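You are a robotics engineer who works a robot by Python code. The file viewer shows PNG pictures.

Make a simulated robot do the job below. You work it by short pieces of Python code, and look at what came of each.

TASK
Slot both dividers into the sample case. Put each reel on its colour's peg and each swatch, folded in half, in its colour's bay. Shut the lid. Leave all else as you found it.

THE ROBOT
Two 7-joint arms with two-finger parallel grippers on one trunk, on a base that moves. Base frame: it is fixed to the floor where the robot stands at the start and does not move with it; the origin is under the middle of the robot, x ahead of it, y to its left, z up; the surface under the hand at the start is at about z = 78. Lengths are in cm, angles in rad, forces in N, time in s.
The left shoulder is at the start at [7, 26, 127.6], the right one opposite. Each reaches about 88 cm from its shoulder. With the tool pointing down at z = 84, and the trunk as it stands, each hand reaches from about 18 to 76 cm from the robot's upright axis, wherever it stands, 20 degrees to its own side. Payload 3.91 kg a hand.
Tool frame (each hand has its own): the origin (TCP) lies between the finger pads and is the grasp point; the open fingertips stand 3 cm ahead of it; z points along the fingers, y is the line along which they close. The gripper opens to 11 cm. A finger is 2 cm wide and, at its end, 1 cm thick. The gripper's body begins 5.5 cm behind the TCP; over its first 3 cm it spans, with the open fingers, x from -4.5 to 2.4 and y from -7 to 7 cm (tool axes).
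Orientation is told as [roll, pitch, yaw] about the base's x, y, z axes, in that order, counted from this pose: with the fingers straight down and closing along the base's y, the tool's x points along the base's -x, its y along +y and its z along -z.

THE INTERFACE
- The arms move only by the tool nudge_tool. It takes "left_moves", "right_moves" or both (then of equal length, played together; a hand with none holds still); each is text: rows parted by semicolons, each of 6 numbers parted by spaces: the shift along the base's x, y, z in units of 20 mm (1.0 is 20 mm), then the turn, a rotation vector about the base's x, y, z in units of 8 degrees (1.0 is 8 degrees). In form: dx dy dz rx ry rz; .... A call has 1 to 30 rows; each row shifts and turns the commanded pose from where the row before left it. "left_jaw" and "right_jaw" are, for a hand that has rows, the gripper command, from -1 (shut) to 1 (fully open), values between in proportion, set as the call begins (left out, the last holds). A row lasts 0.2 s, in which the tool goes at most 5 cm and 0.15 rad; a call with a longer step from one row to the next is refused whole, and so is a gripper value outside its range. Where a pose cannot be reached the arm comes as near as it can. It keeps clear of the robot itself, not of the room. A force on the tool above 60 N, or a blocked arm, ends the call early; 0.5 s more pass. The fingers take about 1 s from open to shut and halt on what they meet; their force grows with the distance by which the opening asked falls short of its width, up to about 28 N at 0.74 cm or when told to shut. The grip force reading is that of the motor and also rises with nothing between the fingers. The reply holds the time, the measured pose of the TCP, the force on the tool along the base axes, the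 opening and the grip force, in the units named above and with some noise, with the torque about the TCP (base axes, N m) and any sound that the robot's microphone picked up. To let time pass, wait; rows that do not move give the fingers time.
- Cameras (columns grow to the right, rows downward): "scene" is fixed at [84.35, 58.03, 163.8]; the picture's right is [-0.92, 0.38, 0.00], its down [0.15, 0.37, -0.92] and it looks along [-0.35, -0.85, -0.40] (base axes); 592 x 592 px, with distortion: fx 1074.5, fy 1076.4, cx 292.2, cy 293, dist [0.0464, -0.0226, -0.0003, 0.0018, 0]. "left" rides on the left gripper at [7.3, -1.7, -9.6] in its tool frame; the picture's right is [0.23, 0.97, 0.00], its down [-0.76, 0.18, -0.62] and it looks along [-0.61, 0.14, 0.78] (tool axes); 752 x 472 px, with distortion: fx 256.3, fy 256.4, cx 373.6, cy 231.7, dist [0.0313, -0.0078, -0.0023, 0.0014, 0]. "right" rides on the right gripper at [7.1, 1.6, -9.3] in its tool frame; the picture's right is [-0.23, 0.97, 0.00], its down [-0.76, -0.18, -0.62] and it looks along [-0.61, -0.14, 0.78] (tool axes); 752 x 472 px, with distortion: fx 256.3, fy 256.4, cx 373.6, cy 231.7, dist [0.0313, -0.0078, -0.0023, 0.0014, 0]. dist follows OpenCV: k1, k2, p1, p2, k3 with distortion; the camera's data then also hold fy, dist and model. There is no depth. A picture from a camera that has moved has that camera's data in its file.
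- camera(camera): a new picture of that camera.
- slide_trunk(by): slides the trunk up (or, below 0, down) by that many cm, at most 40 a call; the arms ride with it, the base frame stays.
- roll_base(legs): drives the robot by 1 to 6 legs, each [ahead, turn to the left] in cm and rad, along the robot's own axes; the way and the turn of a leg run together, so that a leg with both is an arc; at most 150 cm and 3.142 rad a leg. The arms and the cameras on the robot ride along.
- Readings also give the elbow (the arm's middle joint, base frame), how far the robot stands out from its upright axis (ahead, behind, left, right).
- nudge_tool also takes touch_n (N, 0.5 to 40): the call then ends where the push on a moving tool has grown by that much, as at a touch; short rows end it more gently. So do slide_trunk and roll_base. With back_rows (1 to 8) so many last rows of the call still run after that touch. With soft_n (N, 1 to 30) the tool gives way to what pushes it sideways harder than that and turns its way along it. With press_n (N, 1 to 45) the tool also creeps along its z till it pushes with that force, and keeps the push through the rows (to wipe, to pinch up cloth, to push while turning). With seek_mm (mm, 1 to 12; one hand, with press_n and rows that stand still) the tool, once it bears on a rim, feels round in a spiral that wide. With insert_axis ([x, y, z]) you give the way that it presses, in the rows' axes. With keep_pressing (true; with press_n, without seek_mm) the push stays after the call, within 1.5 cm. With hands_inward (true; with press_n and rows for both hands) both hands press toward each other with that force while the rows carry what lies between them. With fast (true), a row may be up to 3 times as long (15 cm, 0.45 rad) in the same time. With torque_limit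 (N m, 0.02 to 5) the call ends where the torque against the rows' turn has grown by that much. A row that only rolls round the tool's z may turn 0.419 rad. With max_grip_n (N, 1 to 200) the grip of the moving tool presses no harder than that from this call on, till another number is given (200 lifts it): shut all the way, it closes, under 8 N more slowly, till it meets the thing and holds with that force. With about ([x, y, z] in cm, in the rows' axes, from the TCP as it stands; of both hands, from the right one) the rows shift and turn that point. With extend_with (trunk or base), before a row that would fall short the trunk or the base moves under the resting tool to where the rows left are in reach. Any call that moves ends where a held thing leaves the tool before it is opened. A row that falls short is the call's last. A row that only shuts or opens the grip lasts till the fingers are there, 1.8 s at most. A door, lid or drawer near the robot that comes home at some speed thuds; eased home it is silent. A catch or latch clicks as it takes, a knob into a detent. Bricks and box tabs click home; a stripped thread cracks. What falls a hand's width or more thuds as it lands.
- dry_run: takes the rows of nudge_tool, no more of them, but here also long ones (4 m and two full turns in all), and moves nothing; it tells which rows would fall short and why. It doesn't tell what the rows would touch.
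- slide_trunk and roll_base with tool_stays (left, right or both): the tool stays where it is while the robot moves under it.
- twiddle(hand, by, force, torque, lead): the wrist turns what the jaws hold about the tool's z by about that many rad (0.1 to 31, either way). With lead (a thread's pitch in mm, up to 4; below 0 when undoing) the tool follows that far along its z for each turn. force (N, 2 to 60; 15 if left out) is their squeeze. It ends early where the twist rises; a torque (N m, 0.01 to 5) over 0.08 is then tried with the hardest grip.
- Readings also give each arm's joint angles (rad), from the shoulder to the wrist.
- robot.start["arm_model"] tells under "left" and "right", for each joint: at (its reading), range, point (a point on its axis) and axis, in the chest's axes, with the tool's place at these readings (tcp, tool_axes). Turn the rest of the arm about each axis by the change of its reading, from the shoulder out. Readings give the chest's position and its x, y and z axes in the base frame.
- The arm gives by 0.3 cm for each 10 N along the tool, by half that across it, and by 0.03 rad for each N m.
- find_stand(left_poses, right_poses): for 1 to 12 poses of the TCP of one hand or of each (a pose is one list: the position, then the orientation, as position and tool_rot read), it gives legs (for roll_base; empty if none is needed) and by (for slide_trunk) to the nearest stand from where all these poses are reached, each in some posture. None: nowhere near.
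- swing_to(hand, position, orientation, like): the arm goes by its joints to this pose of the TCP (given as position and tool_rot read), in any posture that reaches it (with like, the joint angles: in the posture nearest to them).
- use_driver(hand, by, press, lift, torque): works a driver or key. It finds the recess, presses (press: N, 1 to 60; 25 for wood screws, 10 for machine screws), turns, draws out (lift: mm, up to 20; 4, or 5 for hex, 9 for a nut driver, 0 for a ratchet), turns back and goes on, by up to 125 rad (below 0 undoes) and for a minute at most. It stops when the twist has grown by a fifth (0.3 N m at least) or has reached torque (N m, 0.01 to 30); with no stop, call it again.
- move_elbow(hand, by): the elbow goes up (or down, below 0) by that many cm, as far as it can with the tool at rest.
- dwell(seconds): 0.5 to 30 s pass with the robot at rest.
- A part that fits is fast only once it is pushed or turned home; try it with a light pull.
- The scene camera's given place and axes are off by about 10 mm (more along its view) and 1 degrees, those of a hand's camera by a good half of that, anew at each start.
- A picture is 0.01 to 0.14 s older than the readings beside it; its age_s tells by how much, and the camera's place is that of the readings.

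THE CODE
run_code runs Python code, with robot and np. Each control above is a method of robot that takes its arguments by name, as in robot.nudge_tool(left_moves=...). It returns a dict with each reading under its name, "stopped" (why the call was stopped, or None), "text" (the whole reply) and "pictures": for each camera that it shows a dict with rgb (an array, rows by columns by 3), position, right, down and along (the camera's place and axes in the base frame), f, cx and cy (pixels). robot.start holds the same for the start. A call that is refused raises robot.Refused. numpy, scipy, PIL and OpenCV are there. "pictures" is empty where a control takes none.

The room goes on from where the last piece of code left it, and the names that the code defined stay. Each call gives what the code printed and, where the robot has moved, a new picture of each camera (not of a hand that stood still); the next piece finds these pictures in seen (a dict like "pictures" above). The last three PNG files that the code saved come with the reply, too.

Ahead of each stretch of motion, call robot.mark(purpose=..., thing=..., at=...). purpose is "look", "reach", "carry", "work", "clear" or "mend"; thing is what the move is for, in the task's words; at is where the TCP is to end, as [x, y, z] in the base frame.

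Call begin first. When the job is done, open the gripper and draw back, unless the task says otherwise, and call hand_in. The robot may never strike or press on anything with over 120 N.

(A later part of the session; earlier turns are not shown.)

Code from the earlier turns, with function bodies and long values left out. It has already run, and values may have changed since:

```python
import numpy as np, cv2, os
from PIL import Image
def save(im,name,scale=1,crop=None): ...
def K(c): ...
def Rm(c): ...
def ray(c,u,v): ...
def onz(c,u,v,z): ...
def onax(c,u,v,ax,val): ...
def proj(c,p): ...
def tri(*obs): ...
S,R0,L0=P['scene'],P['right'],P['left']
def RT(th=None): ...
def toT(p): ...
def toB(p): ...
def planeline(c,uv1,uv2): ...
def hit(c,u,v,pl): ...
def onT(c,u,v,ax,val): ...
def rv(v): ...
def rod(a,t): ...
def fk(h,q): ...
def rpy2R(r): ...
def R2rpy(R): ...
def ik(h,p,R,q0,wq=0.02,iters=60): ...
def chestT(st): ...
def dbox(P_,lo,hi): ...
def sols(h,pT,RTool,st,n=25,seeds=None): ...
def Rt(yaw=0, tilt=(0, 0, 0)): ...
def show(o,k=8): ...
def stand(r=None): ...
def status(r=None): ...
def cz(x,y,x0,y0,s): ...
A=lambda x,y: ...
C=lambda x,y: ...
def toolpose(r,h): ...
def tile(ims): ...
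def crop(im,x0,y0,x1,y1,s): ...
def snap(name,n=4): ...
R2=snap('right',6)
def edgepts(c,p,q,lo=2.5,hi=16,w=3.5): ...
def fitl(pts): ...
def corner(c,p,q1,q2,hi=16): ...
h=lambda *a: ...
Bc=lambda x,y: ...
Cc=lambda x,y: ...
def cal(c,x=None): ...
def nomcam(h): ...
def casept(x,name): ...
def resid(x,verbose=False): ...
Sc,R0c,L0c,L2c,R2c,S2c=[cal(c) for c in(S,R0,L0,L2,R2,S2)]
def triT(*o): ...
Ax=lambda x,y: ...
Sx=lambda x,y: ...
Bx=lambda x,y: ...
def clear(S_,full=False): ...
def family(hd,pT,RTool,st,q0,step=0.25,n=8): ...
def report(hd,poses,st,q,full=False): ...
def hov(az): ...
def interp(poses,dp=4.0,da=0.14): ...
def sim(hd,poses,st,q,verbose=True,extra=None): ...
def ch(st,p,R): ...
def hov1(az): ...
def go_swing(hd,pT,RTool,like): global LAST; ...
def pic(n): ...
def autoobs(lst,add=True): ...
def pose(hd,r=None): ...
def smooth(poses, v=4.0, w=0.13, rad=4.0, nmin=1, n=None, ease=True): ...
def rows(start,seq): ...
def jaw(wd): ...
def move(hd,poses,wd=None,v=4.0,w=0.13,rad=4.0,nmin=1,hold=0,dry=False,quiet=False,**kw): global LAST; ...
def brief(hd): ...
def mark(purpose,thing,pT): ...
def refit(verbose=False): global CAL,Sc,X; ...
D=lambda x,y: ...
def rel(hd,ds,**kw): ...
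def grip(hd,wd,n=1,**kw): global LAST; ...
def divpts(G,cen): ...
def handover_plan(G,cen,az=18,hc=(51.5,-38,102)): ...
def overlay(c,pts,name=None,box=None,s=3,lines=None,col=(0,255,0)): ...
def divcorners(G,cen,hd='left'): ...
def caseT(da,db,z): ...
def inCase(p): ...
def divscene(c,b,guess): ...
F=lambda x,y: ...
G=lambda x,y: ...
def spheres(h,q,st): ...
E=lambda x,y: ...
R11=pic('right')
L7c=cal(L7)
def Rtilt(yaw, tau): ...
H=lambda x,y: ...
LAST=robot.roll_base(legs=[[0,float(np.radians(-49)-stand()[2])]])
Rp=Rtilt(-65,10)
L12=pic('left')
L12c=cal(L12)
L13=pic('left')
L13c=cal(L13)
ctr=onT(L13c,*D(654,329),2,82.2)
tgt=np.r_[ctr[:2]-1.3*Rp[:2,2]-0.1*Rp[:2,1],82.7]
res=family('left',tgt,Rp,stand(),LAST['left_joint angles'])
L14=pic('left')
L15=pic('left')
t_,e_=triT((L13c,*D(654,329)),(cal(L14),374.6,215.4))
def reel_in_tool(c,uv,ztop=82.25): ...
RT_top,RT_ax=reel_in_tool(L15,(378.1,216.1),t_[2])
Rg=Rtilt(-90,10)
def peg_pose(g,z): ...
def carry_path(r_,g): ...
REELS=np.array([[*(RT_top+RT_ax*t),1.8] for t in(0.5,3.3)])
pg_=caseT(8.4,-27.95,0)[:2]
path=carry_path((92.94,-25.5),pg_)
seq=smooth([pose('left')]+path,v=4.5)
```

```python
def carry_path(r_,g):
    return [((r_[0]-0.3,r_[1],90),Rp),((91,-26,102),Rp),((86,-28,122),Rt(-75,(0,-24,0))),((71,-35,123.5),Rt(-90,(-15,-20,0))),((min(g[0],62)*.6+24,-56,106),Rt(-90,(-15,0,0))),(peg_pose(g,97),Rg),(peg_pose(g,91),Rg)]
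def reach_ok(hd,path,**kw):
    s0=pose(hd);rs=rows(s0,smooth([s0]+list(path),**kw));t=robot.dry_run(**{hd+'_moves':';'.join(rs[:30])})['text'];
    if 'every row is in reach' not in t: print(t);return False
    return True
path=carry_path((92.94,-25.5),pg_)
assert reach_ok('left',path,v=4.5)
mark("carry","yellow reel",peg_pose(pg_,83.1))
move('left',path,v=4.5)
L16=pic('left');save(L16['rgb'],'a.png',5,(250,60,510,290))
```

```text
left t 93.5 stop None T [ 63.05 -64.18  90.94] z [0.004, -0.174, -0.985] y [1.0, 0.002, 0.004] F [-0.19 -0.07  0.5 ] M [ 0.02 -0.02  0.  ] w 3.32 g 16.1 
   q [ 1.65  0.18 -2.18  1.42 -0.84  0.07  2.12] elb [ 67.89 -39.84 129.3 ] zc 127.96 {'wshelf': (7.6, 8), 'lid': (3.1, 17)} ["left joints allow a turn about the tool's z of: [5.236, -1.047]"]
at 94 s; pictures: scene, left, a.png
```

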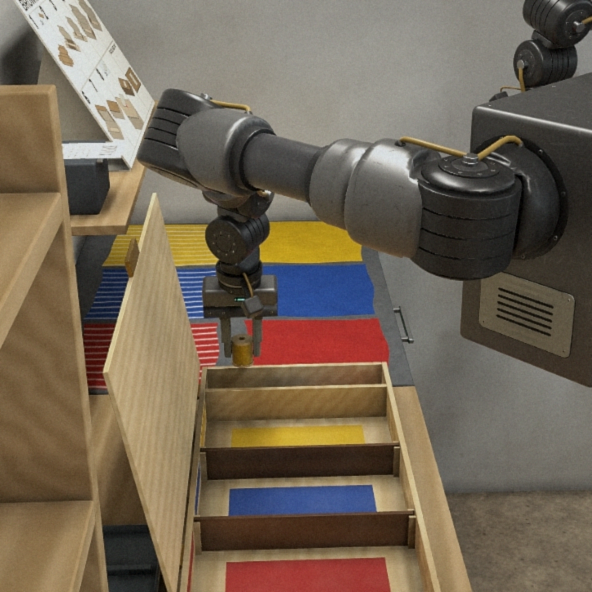

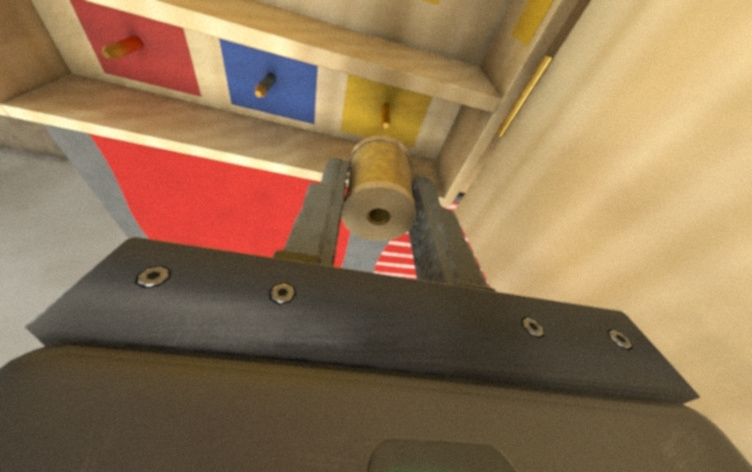

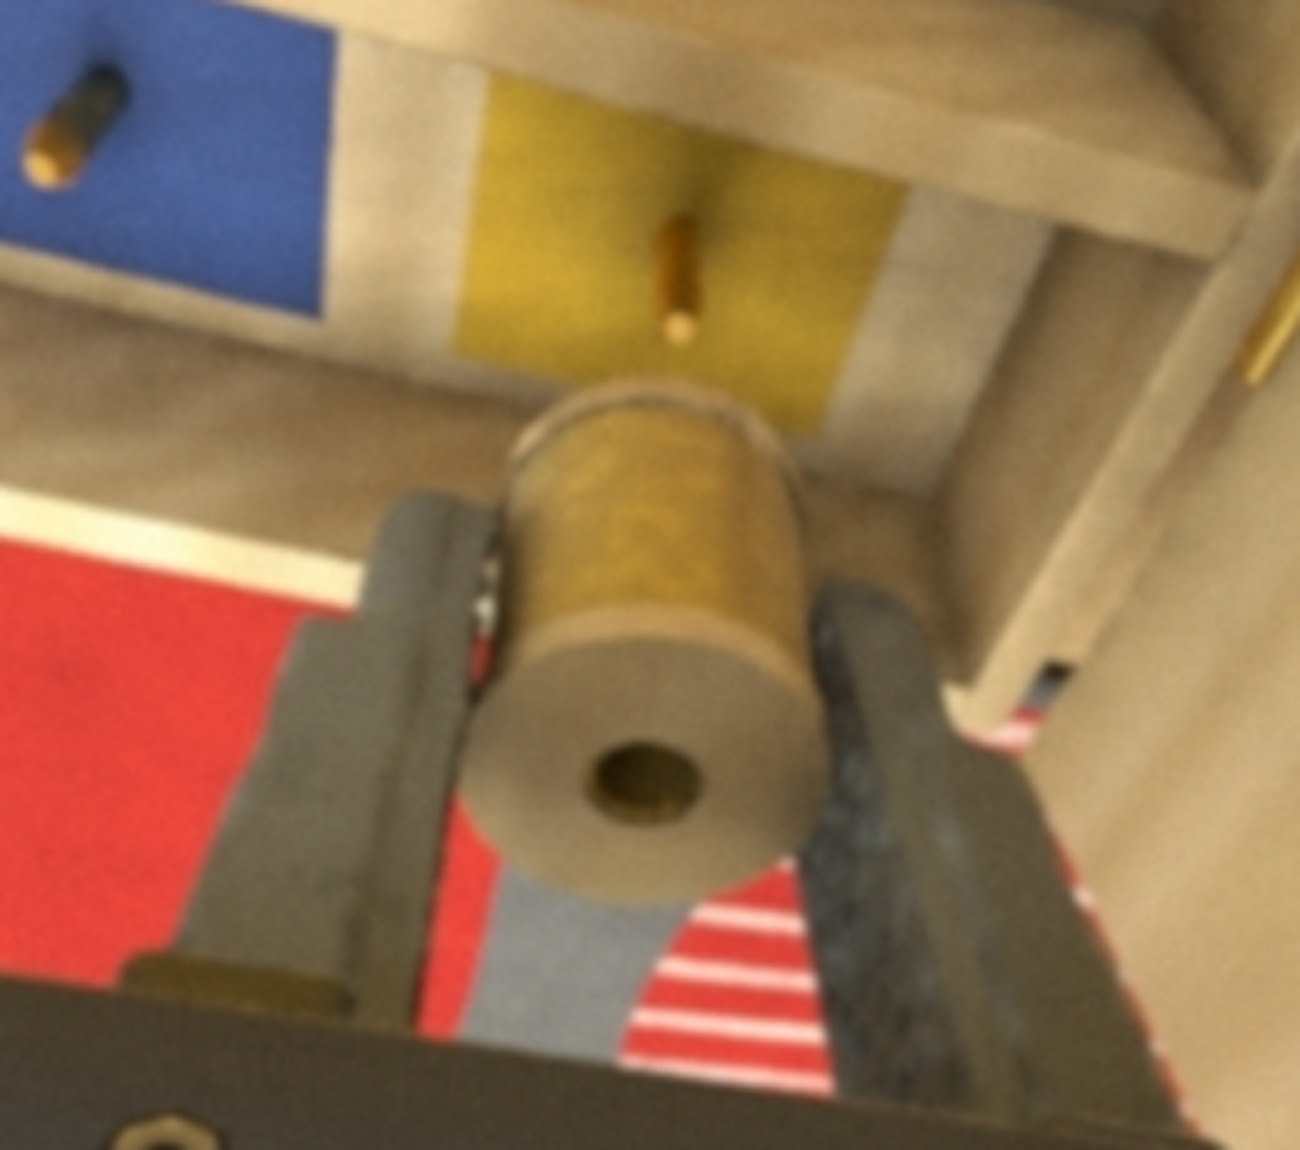

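```python
Jx=lambda x,y:cz(x,y,250,60,5)
L16c=cal(L16);tip=onT(L16c,*Jx(679,329),2,81.05);base=onT(L16c,*Jx(680,233),2,78.47);print(tip,base)
print('tri',triT((L16c,*Jx(679,329)),(cal(R0),*Ax(190,655)),(cal(R2),*Bc(515,758))),'blue',triT((L16c,*Jx(42,168)),(cal(R11),334.8,56.8)))
p,R=pose('left');ztop=(p+R@RT_top)[2];top=onT(L16c,*Jx(644,783),2,ztop);print(top,p+R@RT_top,R@RT_ax)
```

```text
[ 63.68 -64.65  81.05] [ 63.64 -64.42  78.47]
tri (array([ 63.52, -64.54,  80.91]), [0.24, 0.17, 0.15]) blue (array([ 55.04, -64.47,  81.13]), [0.07, 0.07])
[ 63.28 -64.43  90.44] [ 63.26 -64.45  90.44] [ 0. -0. -1.]
at 94 s; pictures: none, as the robot has not moved
```

```python
mark("work","yellow reel",p+[0.35,-0.08,-7.85])
rel('left',[(0.35,-0.08,-2.5),(0.35,-0.08,-8.3)],v=0.6,rad=0.5,touch_n=5)
L17=pic('left');save(L17['rgb'],'a.png',5,(250,60,510,290))
```

```text
left t 98.1 stop stopped in row 16 (left hand): the force on the tool changed by as much as was asked; the commanded pose now lies on the row's line, as far along as the tool got T [ 63.38 -64.36  82.9 ] z [0.002, -0.174, -0.985] y [1.0, 0.001, 0.002] F [0.01 0.54 1.2 ] M [-0.02  0.    0.  ] w 3.32 g 16.4 
   q [ 1.48  0.15 -2.17  1.24 -0.8   0.03  2.  ] elb [ 66.84 -40.46 122.3 ] zc 127.56 {'case': (4.0, 15), 'wshelf': (7.7, 8), 'lid': (1.4, 17)} ["left joints allow a turn about the tool's z of: [5.236, -1.745]", "stopped in row 16 (left hand): the force on the tool changed by as much as was asked; the commanded pose now lies on the row's line, as far along as the tool got"]
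at 98 s; pictures: scene, left, a.png
```

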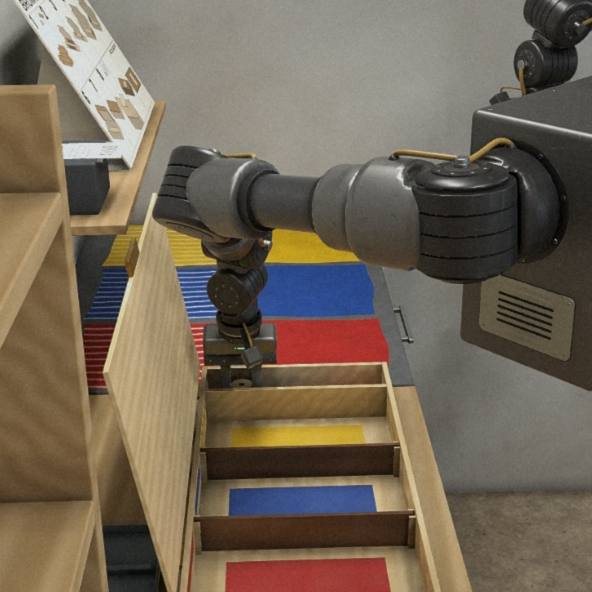

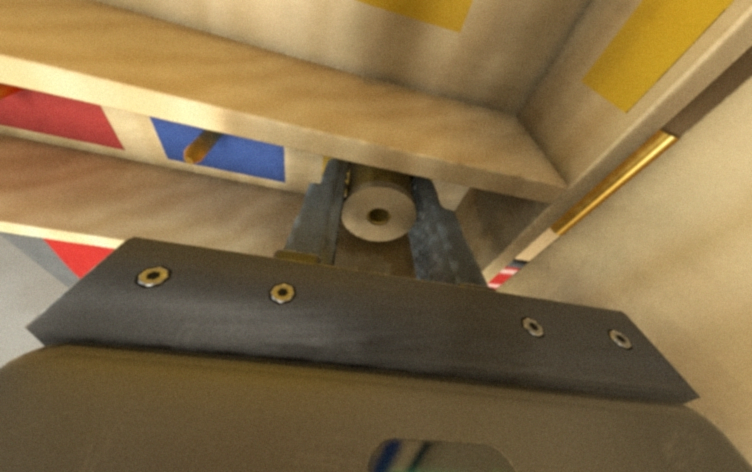

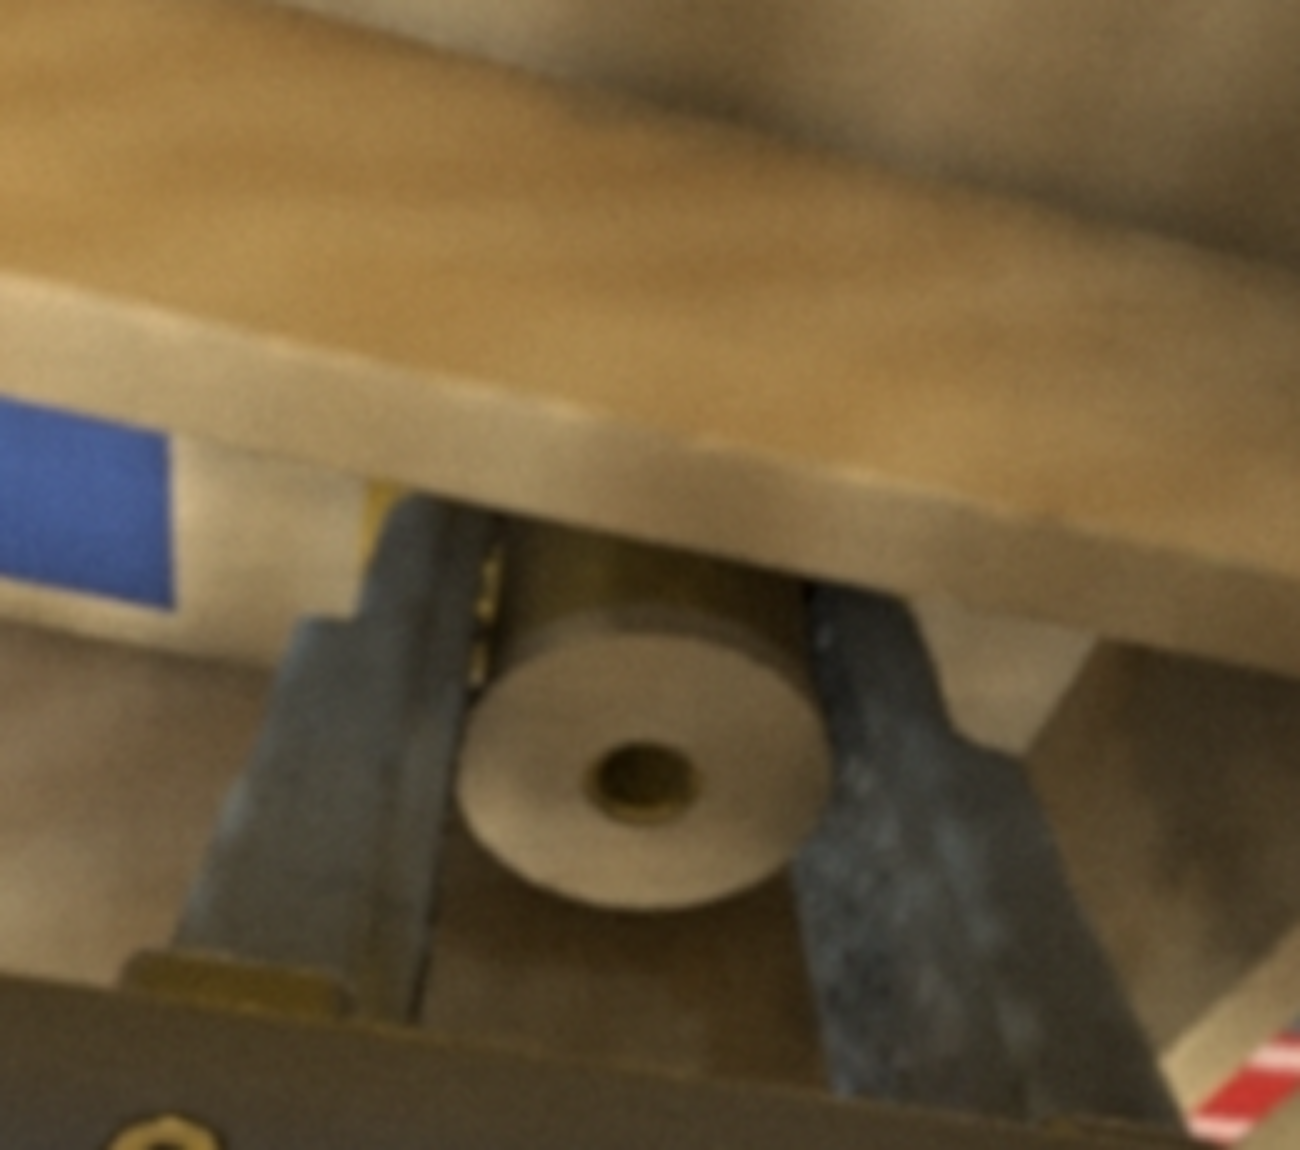

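```python
def back_path(r_):
    p,R=pose('left')
    return [(p+[0,0,9],R),((min(p[0],62)*.6+24,-56,106),Rt(-90,(-15,0,0))),((71,-35,122),Rt(-90,(-15,-20,0))),((86,-28,120.5),Rt(-75,(0,-24,0))),((91,-25 if r_[1]<-20 else -22,103),Rp),((r_[0]-0.1,r_[1]+0.2,95),Rp),((r_[0]-0.15,r_[1]+0.2,91),Rp)]
mark("clear","yellow reel",pose('left')[0]+[0,0,9])
grip('left',5.0)
path=back_path((93.1,-16.75))
q=sim('left',[pose('left')]+smooth([pose('left')]+path,v=4.5),stand(),LAST['left_joint angles'],False)
assert reach_ok('left',path,v=4.5)
mark("reach","blue reel",(93,-16.6,82.7))
move('left',path,v=4.5)
L18=pic('left');save(L18['rgb'],'a.png',4,(220,40,560,290))
```

```text
left t 98.9 stop None T [ 63.38 -64.27  82.88] z [0.004, -0.174, -0.985] y [1.0, 0.002, 0.004] F [-0.16  0.15  0.3 ] M [-0.01 -0.01  0.  ] w 5.02 g 0.1 
   q [ 1.48  0.15 -2.17  1.24 -0.79  0.02  2.  ] elb [ 66.84 -40.46 122.3 ] zc 127.57 {'case': (4.0, 15), 'wshelf': (7.7, 8), 'lid': (1.5, 17)} ["left joints allow a turn about the tool's z of: [5.236, -1.745]"]
worst {'case': (6.2, 15, 0), 'wshelf': (7.3, 8, 1), 'lid': (1.9, 17, 0), 'wall': (2.2, 17, 22)}
left t 104.2 stop None T [ 92.95 -16.51  90.93] z [0.07, -0.16, -0.985] y [0.905, 0.426, -0.005] F [-0.57  0.1   0.5 ] M [-0.01 -0.07  0.01] w 5.02 g 0.0 
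   q [ 1.68  1.34 -2.15  1.39 -0.94  0.14  1.38] elb [ 74.2    1.01 127.2 ] zc 127.6 {'wall': (2.2, 17), 'lid': (6.9, 9)} ["left joints allow a turn about the tool's z of: [4.363, -1.571]"]
at 104 s; pictures: scene, left, a.png
```

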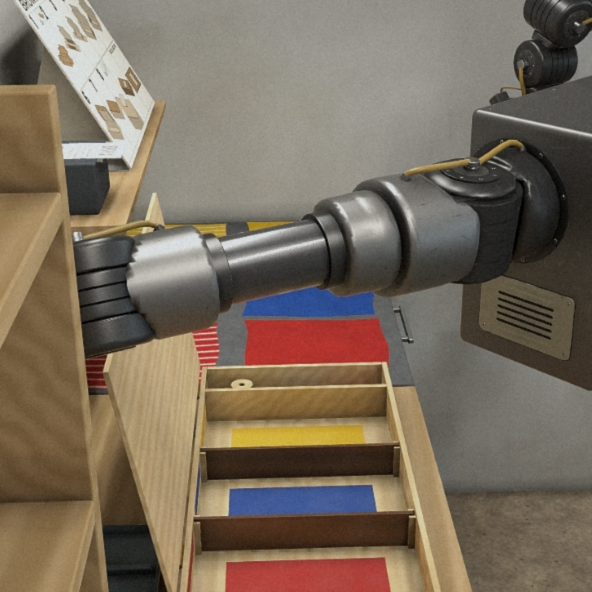

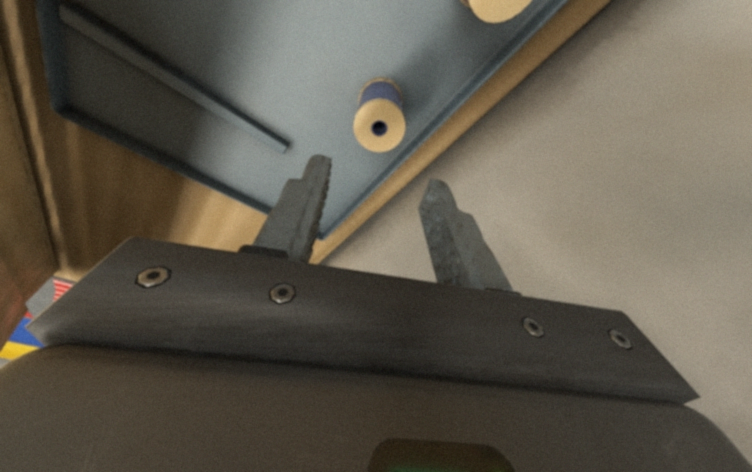

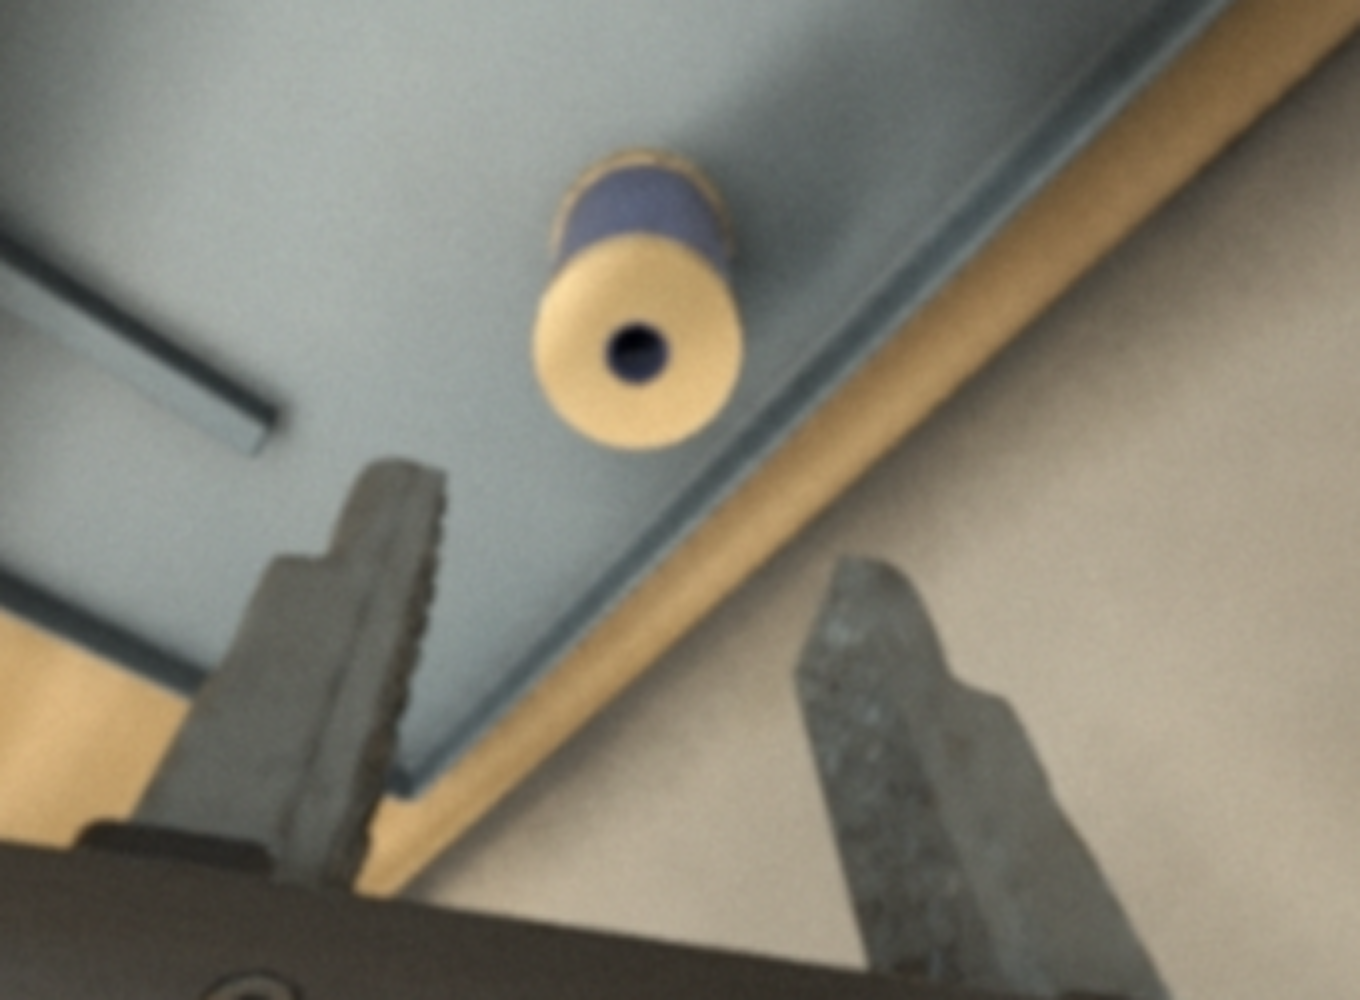

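```python
def darkctr(c,uv,r=11):
    x0,y0=int(round(uv[0]))-r,int(round(uv[1]))-r;g=c['rgb'][y0:y0+2*r+1,x0:x0+2*r+1,0].astype(float)
    lo,hi=np.percentile(g,10),np.percentile(g,85);w=np.clip((hi-0.25*(hi-lo)-g)/(0.25*(hi-lo)),0,1);yy,xx=np.mgrid[0:2*r+1,0:2*r+1]
    return np.array([x0+(w*xx).sum()/w.sum(),y0+(w*yy).sum()/w.sum()])
def pick_reel(c,uv,name,g):
    global RT_top,RT_ax,Lg
    ctr=onT(cal(c),*uv,2,82.21);tgt=np.r_[ctr[:2]-1.3*Rp[:2,2]-0.2*Rp[:2,1],82.7];print(ctr,tgt)
    mark("reach",name,tgt)
    move('left',[(tgt+[0,0,5],Rp),(tgt,Rp)],v=2.5,rad=2)
    grip('left',0,max_grip_n=18);assert 3.1<LAST['left_grip_width']<3.6
    Lg=pic('left');uvg=darkctr(Lg,(378,216),14);RT_top,RT_ax=reel_in_tool(Lg,uvg,82.21);print(uvg,RT_top)
    path=carry_path(tgt,g);path[1]=((91.5,max(-23,tgt[1]-10) if tgt[1]>-20 else -26,102),Rp)
    sim('left',[pose('left')]+smooth([pose('left')]+path,v=4.5),stand(),LAST['left_joint angles'],False,extra=REELS)
    assert reach_ok('left',path,v=4.5)
    mark("carry",name,peg_pose(g,82.9));move('left',path,v=4.5)
print(darkctr(L18,D(637,353)),D(637,353),darkctr(L15,(378,216),14))
pick_reel(L18,D(637,353),"blue reel",caseT(0.2,-28.0,0)[:2])
L19=pic('left');save(L19['rgb'],'a.png',5,(250,60,510,290))
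```

```text
[378.78 127.7 ] (378.875, 127.875) [376.53 214.19]
[ 93.07 -16.7   82.21] [ 92.8  -16.58  82.7 ]
left t 105.7 stop None T [ 92.74 -16.64  82.73] z [0.077, -0.161, -0.984] y [0.909, 0.417, 0.003] F [0.1  0.57 0.6 ] M [-0.06  0.02 -0.02] w 5.02 g 0.0 
   q [ 1.42  1.25 -2.15  1.28 -0.67  0.17  1.41] elb [ 75.17  -1.84 123.7 ] zc 127.6 {'wall': (2.5, 17), 'lid': (3.5, 9)} ["left joints allow a turn about the tool's z of: [4.538, -1.745]"]
left t 106.8 stop None T [ 92.76 -16.65  82.78] z [0.076, -0.162, -0.984] y [0.909, 0.417, 0.002] F [-0.26  0.12  0.8 ] M [-0.01 -0.    0.  ] w 3.32 g 15.9 
   q [ 1.42  1.25 -2.15  1.28 -0.67  0.17  1.41] elb [ 75.17  -1.84 123.7 ] zc 127.59 {'wall': (2.4, 17), 'lid': (3.6, 8)} ["left joints allow a turn about the tool's z of: [4.538, -1.745]"]
[378.09 213.01] [-0.07  0.17  0.59]
worst {'table': (1.7, 20, 0), 'wall': (2.5, 17, 0), 'lid': (4.1, 9, 0), 'case': (1.5, 20, 24)}
left t 112.4 stop None T [ 54.91 -64.32  90.95] z [-0.0, -0.17, -0.985] y [1.0, -0.001, 0.0] F [-0.01  0.32  0.5 ] M [-0.02  0.    0.  ] w 3.32 g 15.3 
   q [ 1.69  0.07 -2.19  1.56 -0.84  0.    2.35] elb [ 64.84 -42.8  130.2 ] zc 127.5 {} ["left joints allow a turn about the tool's z of: [5.411, -0.873]"]
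at 112 s; pictures: scene, left, a.png
```

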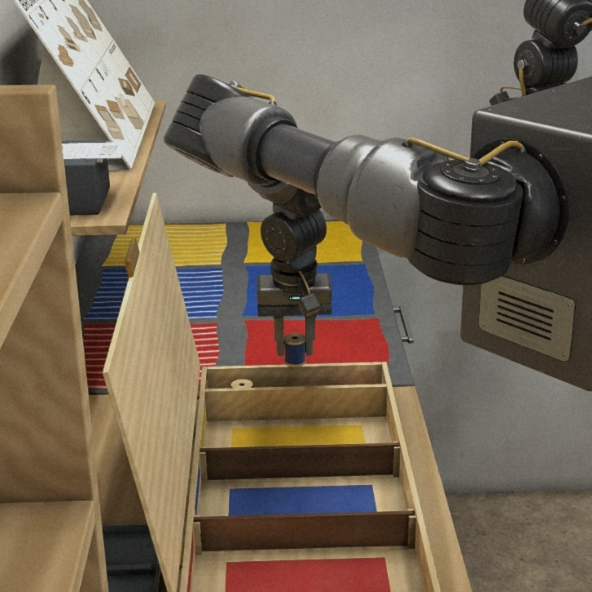

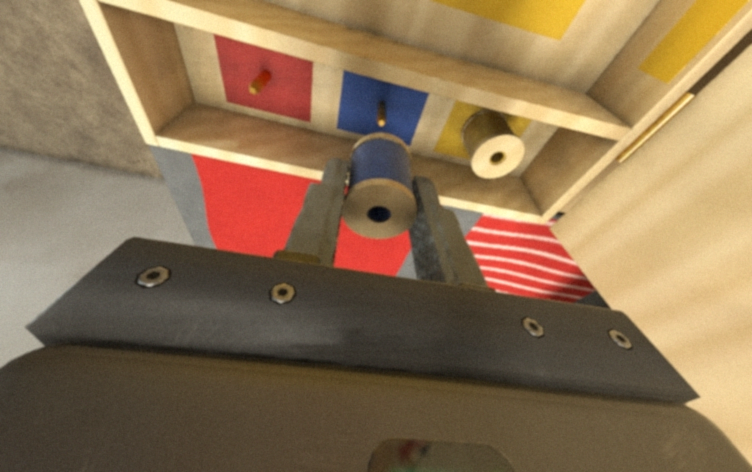

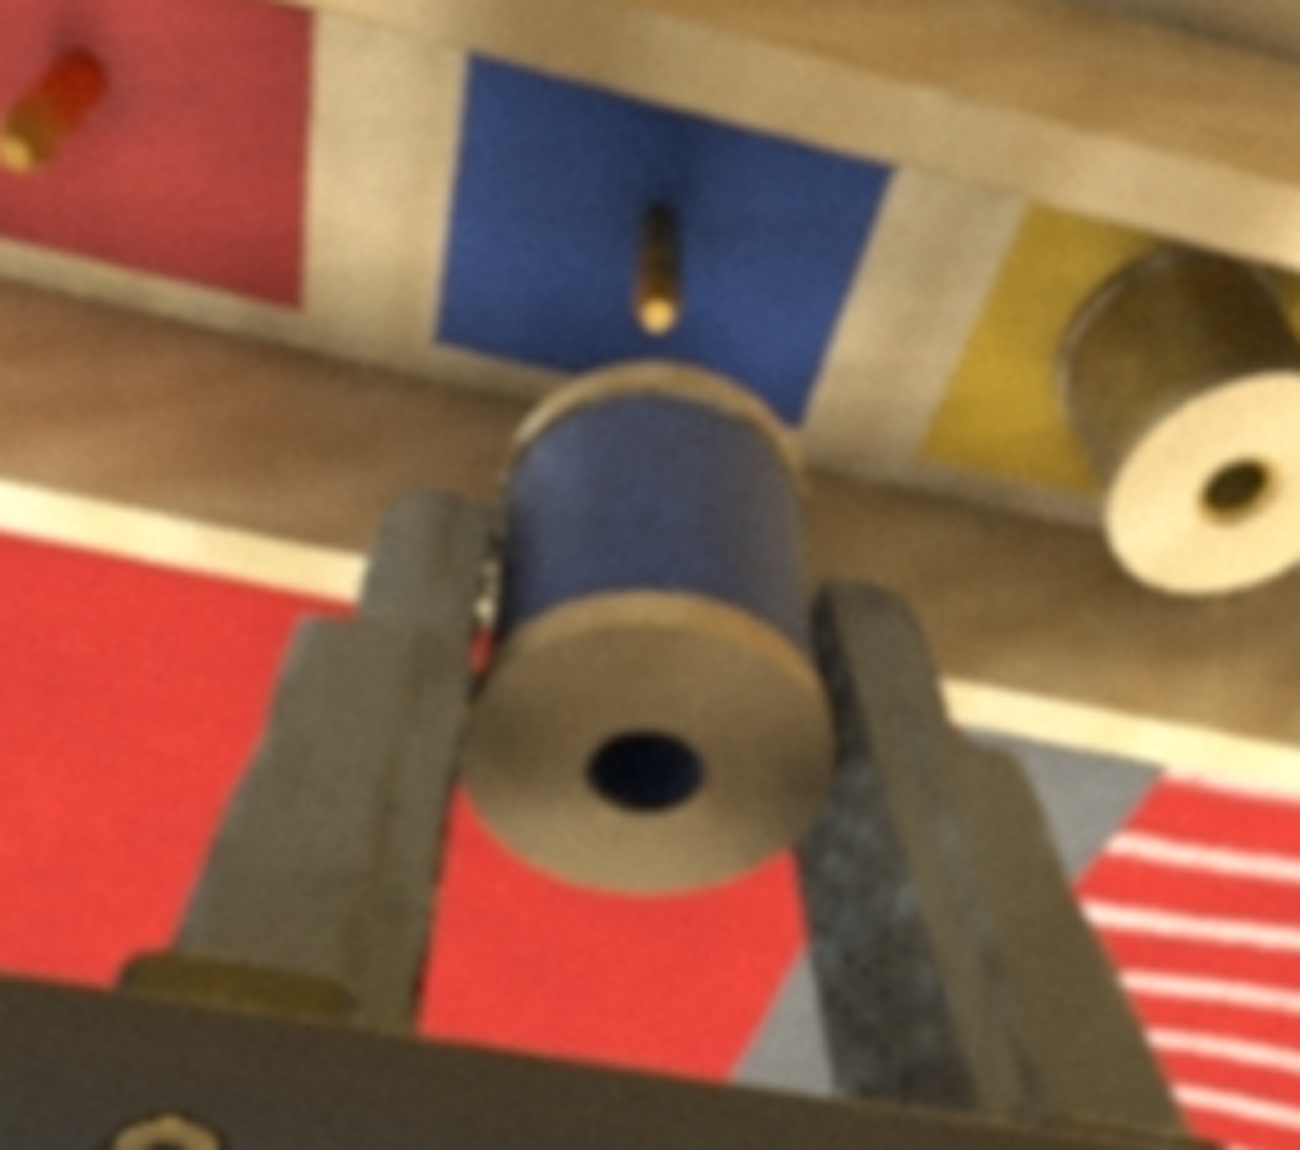

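```python
def seat_reel(c,uvtip,uvhole,name):
    cc=cal(c);tip=onT(cc,*uvtip,2,81.25);p,R=pose('left');top=onT(cc,*uvhole,2,(p+R@RT_top)[2]);d=(tip-top)[:2];print(tip,top,d)
    assert np.linalg.norm(d)<0.8
    mark("work",name,np.r_[p[:2]+d,82.9])
    rel('left',[(*d,-2.5),(*d,82.6-p[2])],v=0.7,rad=0.5,touch_n=5)
print(onT(L16c,*Jx(679,329),2,81.25))
seat_reel(L19,Jx(657,315),Jx(646,771),"blue reel")
```

```text
[ 63.66 -64.56  81.25]
[ 55.14 -64.53  81.25] [ 55.13 -64.48  90.38] [ 0.01 -0.05]
left t 116.5 stop stopped in row 14 (left hand): the force on the tool changed by as much as was asked; the commanded pose now lies on the row's line, as far along as the tool got T [ 54.98 -64.35  82.98] z [-0.002, -0.17, -0.985] y [1.0, 0.0, -0.002] F [-0.33  0.3   1.1 ] M [-0.06 -0.01  0.  ] w 3.32 g 15.6 
   q [ 1.47  0.07 -2.13  1.39 -0.86 -0.1   2.19] elb [ 64.54 -42.59 122.  ] zc 127.56 {'case': (4.1, 17), 'lid': (7.7, 6)} ["left joints allow a turn about the tool's z of: [5.411, -1.222]", "stopped in row 14 (left hand): the force on the tool changed by as much as was asked; the commanded pose now lies on the row's line, as far along as the tool got"]
at 116 s; pictures: scene, left
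```

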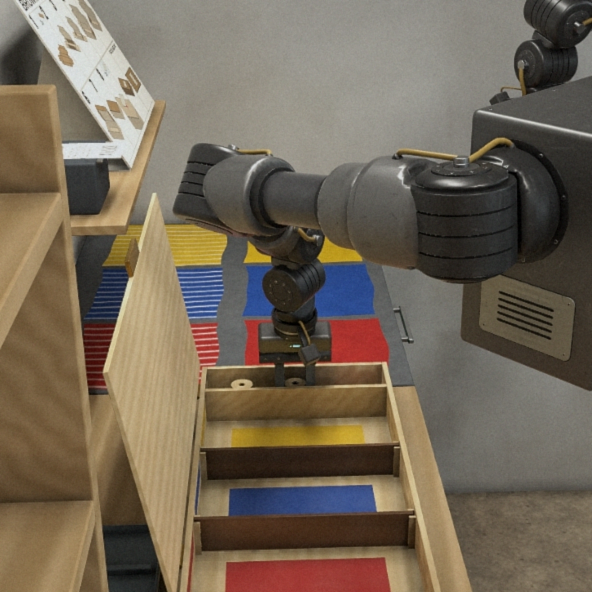

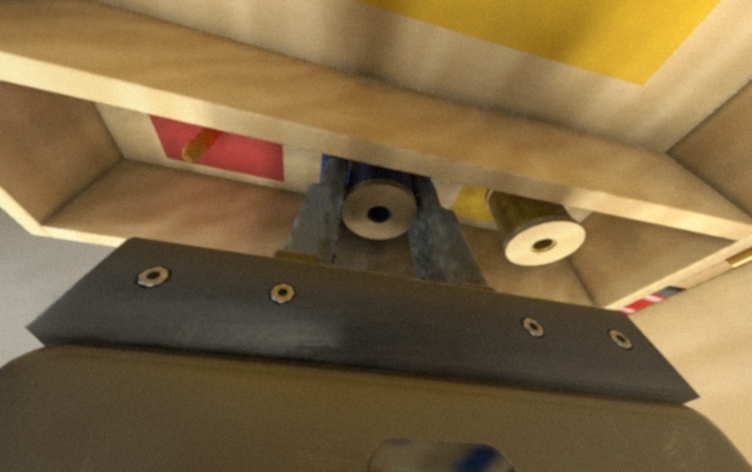

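```python
mark("clear","blue reel",pose('left')[0]+[0,0,9])
grip('left',5.0)
path=back_path((93.05,-7.75))[:-2]+[((92.8,-8.5,93),Rp),((92.85,-7.6,90),Rp)]
q=sim('left',[pose('left')]+smooth([pose('left')]+path,v=4.5),stand(),LAST['left_joint angles'],False)
res=family('left',(92.8,-8.5,93),Rp,stand(),q);print([(round(f[2],2),clear(spheres('left',f,stand()),True)) for f in res[0][::2]])
assert reach_ok('left',path,v=4.5)
mark("reach","red reel",(92.9,-7.6,82.7))
move('left',path,v=4.5)
L20=pic('left');save(L20['rgb'],'a.png',4,(220,40,560,290))
```

```text
left t 117.0 stop None T [ 54.99 -64.36  82.95] z [-0.002, -0.168, -0.986] y [1.0, 0.0, -0.002] F [-0.11  0.28  0.6 ] M [-0.02 -0.02  0.  ] w 5.0 g 0.1 
   q [ 1.47  0.07 -2.13  1.39 -0.86 -0.1   2.18] elb [ 64.54 -42.59 122.  ] zc 127.56 {'case': (4.1, 17), 'lid': (7.7, 6)} ["left joints allow a turn about the tool's z of: [5.411, -1.222]"]
worst {'case': (6.2, 17, 0), 'lid': (5.3, 18, 19), 'wall': (2.4, 17, 24), 'unit': (7.1, 6, 24)}
[(-2.55, {'unit': (6.8, 6), 'wall': (2.4, 17)}), (-2.32, {'unit': (6.6, 6), 'wall': (2.4, 17)}), (-1.95, {'unit': (6.5, 6), 'wall': (2.4, 17)}), (-1.58, {'unit': (6.4, 6), 'wall': (2.4, 17)}), (-1.21, {'unit': (6.3, 6), 'wall': (2.4, 17)})]
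left t 122.8 stop None T [92.84 -7.52 90.02] z [0.077, -0.154, -0.985] y [0.908, 0.419, 0.005] F [-0.13  0.06  0.4 ] M [-0.01 -0.01  0.  ] w 5.0 g 0.0 
   q [ 1.74  1.49 -2.23  1.34 -0.93  0.18  1.18] elb [ 71.48   5.96 126.5 ] zc 127.49 {'unit': (7.0, 6), 'wall': (2.4, 17)} ["left joints allow a turn about the tool's z of: [4.189, -1.745]"]
at 123 s; pictures: scene, left, a.png
```

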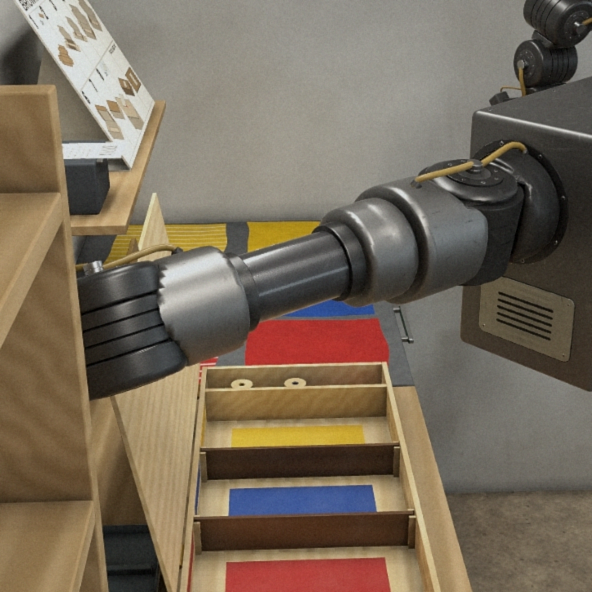

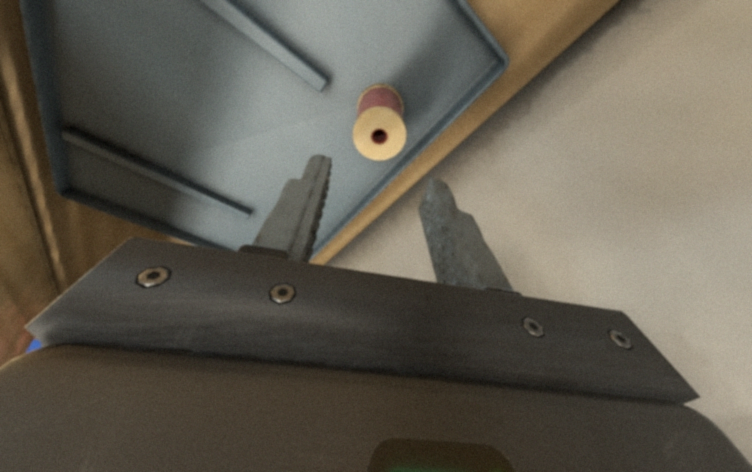

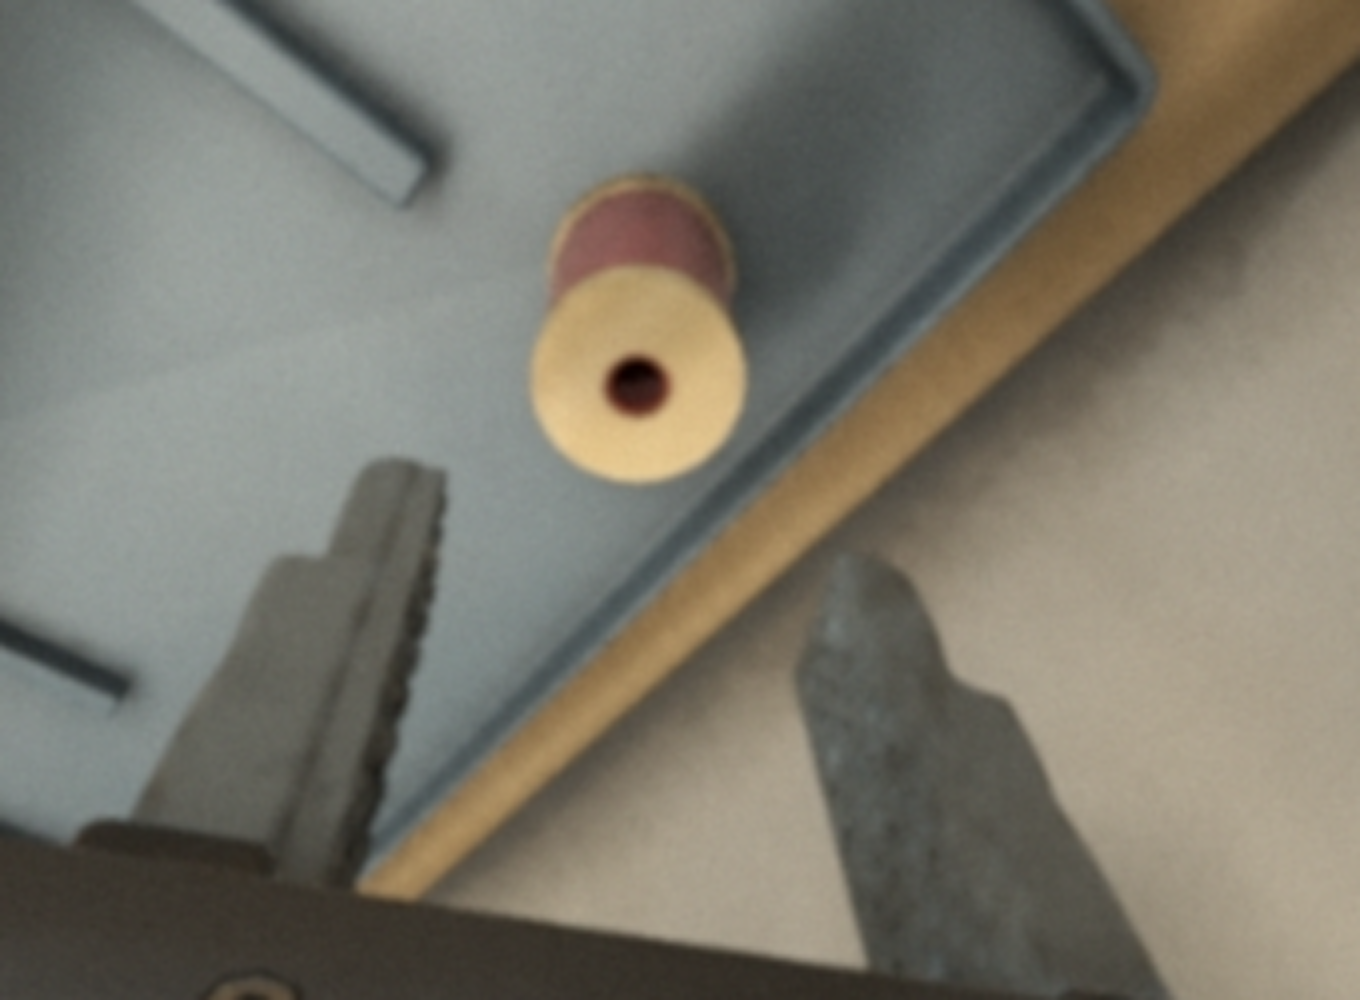

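```python
pick_reel(L20,D(637,386),"red reel",caseT(-8.25,-28.05,0)[:2])
L21=pic('left');save(L21['rgb'],'a.png',5,(250,60,510,290))
```

```text
[93.11 -7.72 82.21] [92.83 -7.6  82.7 ]
left t 124.1 stop None T [92.76 -7.63 82.68] z [0.075, -0.163, -0.984] y [0.904, 0.427, -0.002] F [-0.09 -0.04  0.6 ] M [ 0.01 -0.01 -0.01] w 5.0 g 0.2 
   q [ 1.39  1.39 -2.17  1.24 -0.64  0.26  1.27] elb [ 73.05   2.92 123.9 ] zc 127.4 {'wall': (2.4, 17), 'lid': (7.4, 9)} ["left joints allow a turn about the tool's z of: [4.363, -1.745]"]
left t 125.3 stop None T [92.8  -7.63 82.72] z [0.075, -0.163, -0.984] y [0.904, 0.427, -0.002] F [ 0.07 -0.19  0.6 ] M [ 0.03  0.02 -0.01] w 3.32 g 15.8 
   q [ 1.39  1.38 -2.17  1.24 -0.64  0.26  1.27] elb [ 73.05   2.92 123.9 ] zc 127.4 {'wall': (2.4, 17), 'lid': (7.4, 9)} ["left joints allow a turn about the tool's z of: [4.363, -1.745]"]
[378.18 216.16] [-0.22  0.22  0.56]
worst {'table': (1.6, 20, 0), 'wall': (2.5, 17, 0), 'unit': (6.8, 6, 2), 'lid': (4.3, 20, 14), 'case': (1.5, 20, 26)}
left t 131.3 stop None T [ 46.37 -64.24  90.97] z [-0.002, -0.172, -0.985] y [1.0, -0.002, -0.002] F [-0.3   0.53  0.4 ] M [-0.06 -0.04  0.  ] w 3.32 g 16.2 
   q [ 1.68 -0.06 -2.13  1.65 -0.9  -0.08  2.54] elb [ 60.78 -45.93 129.8 ] zc 127.57 {} ["left joints allow a turn about the tool's z of: [5.76, -0.524]"]
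at 131 s; pictures: scene, left, a.png
```

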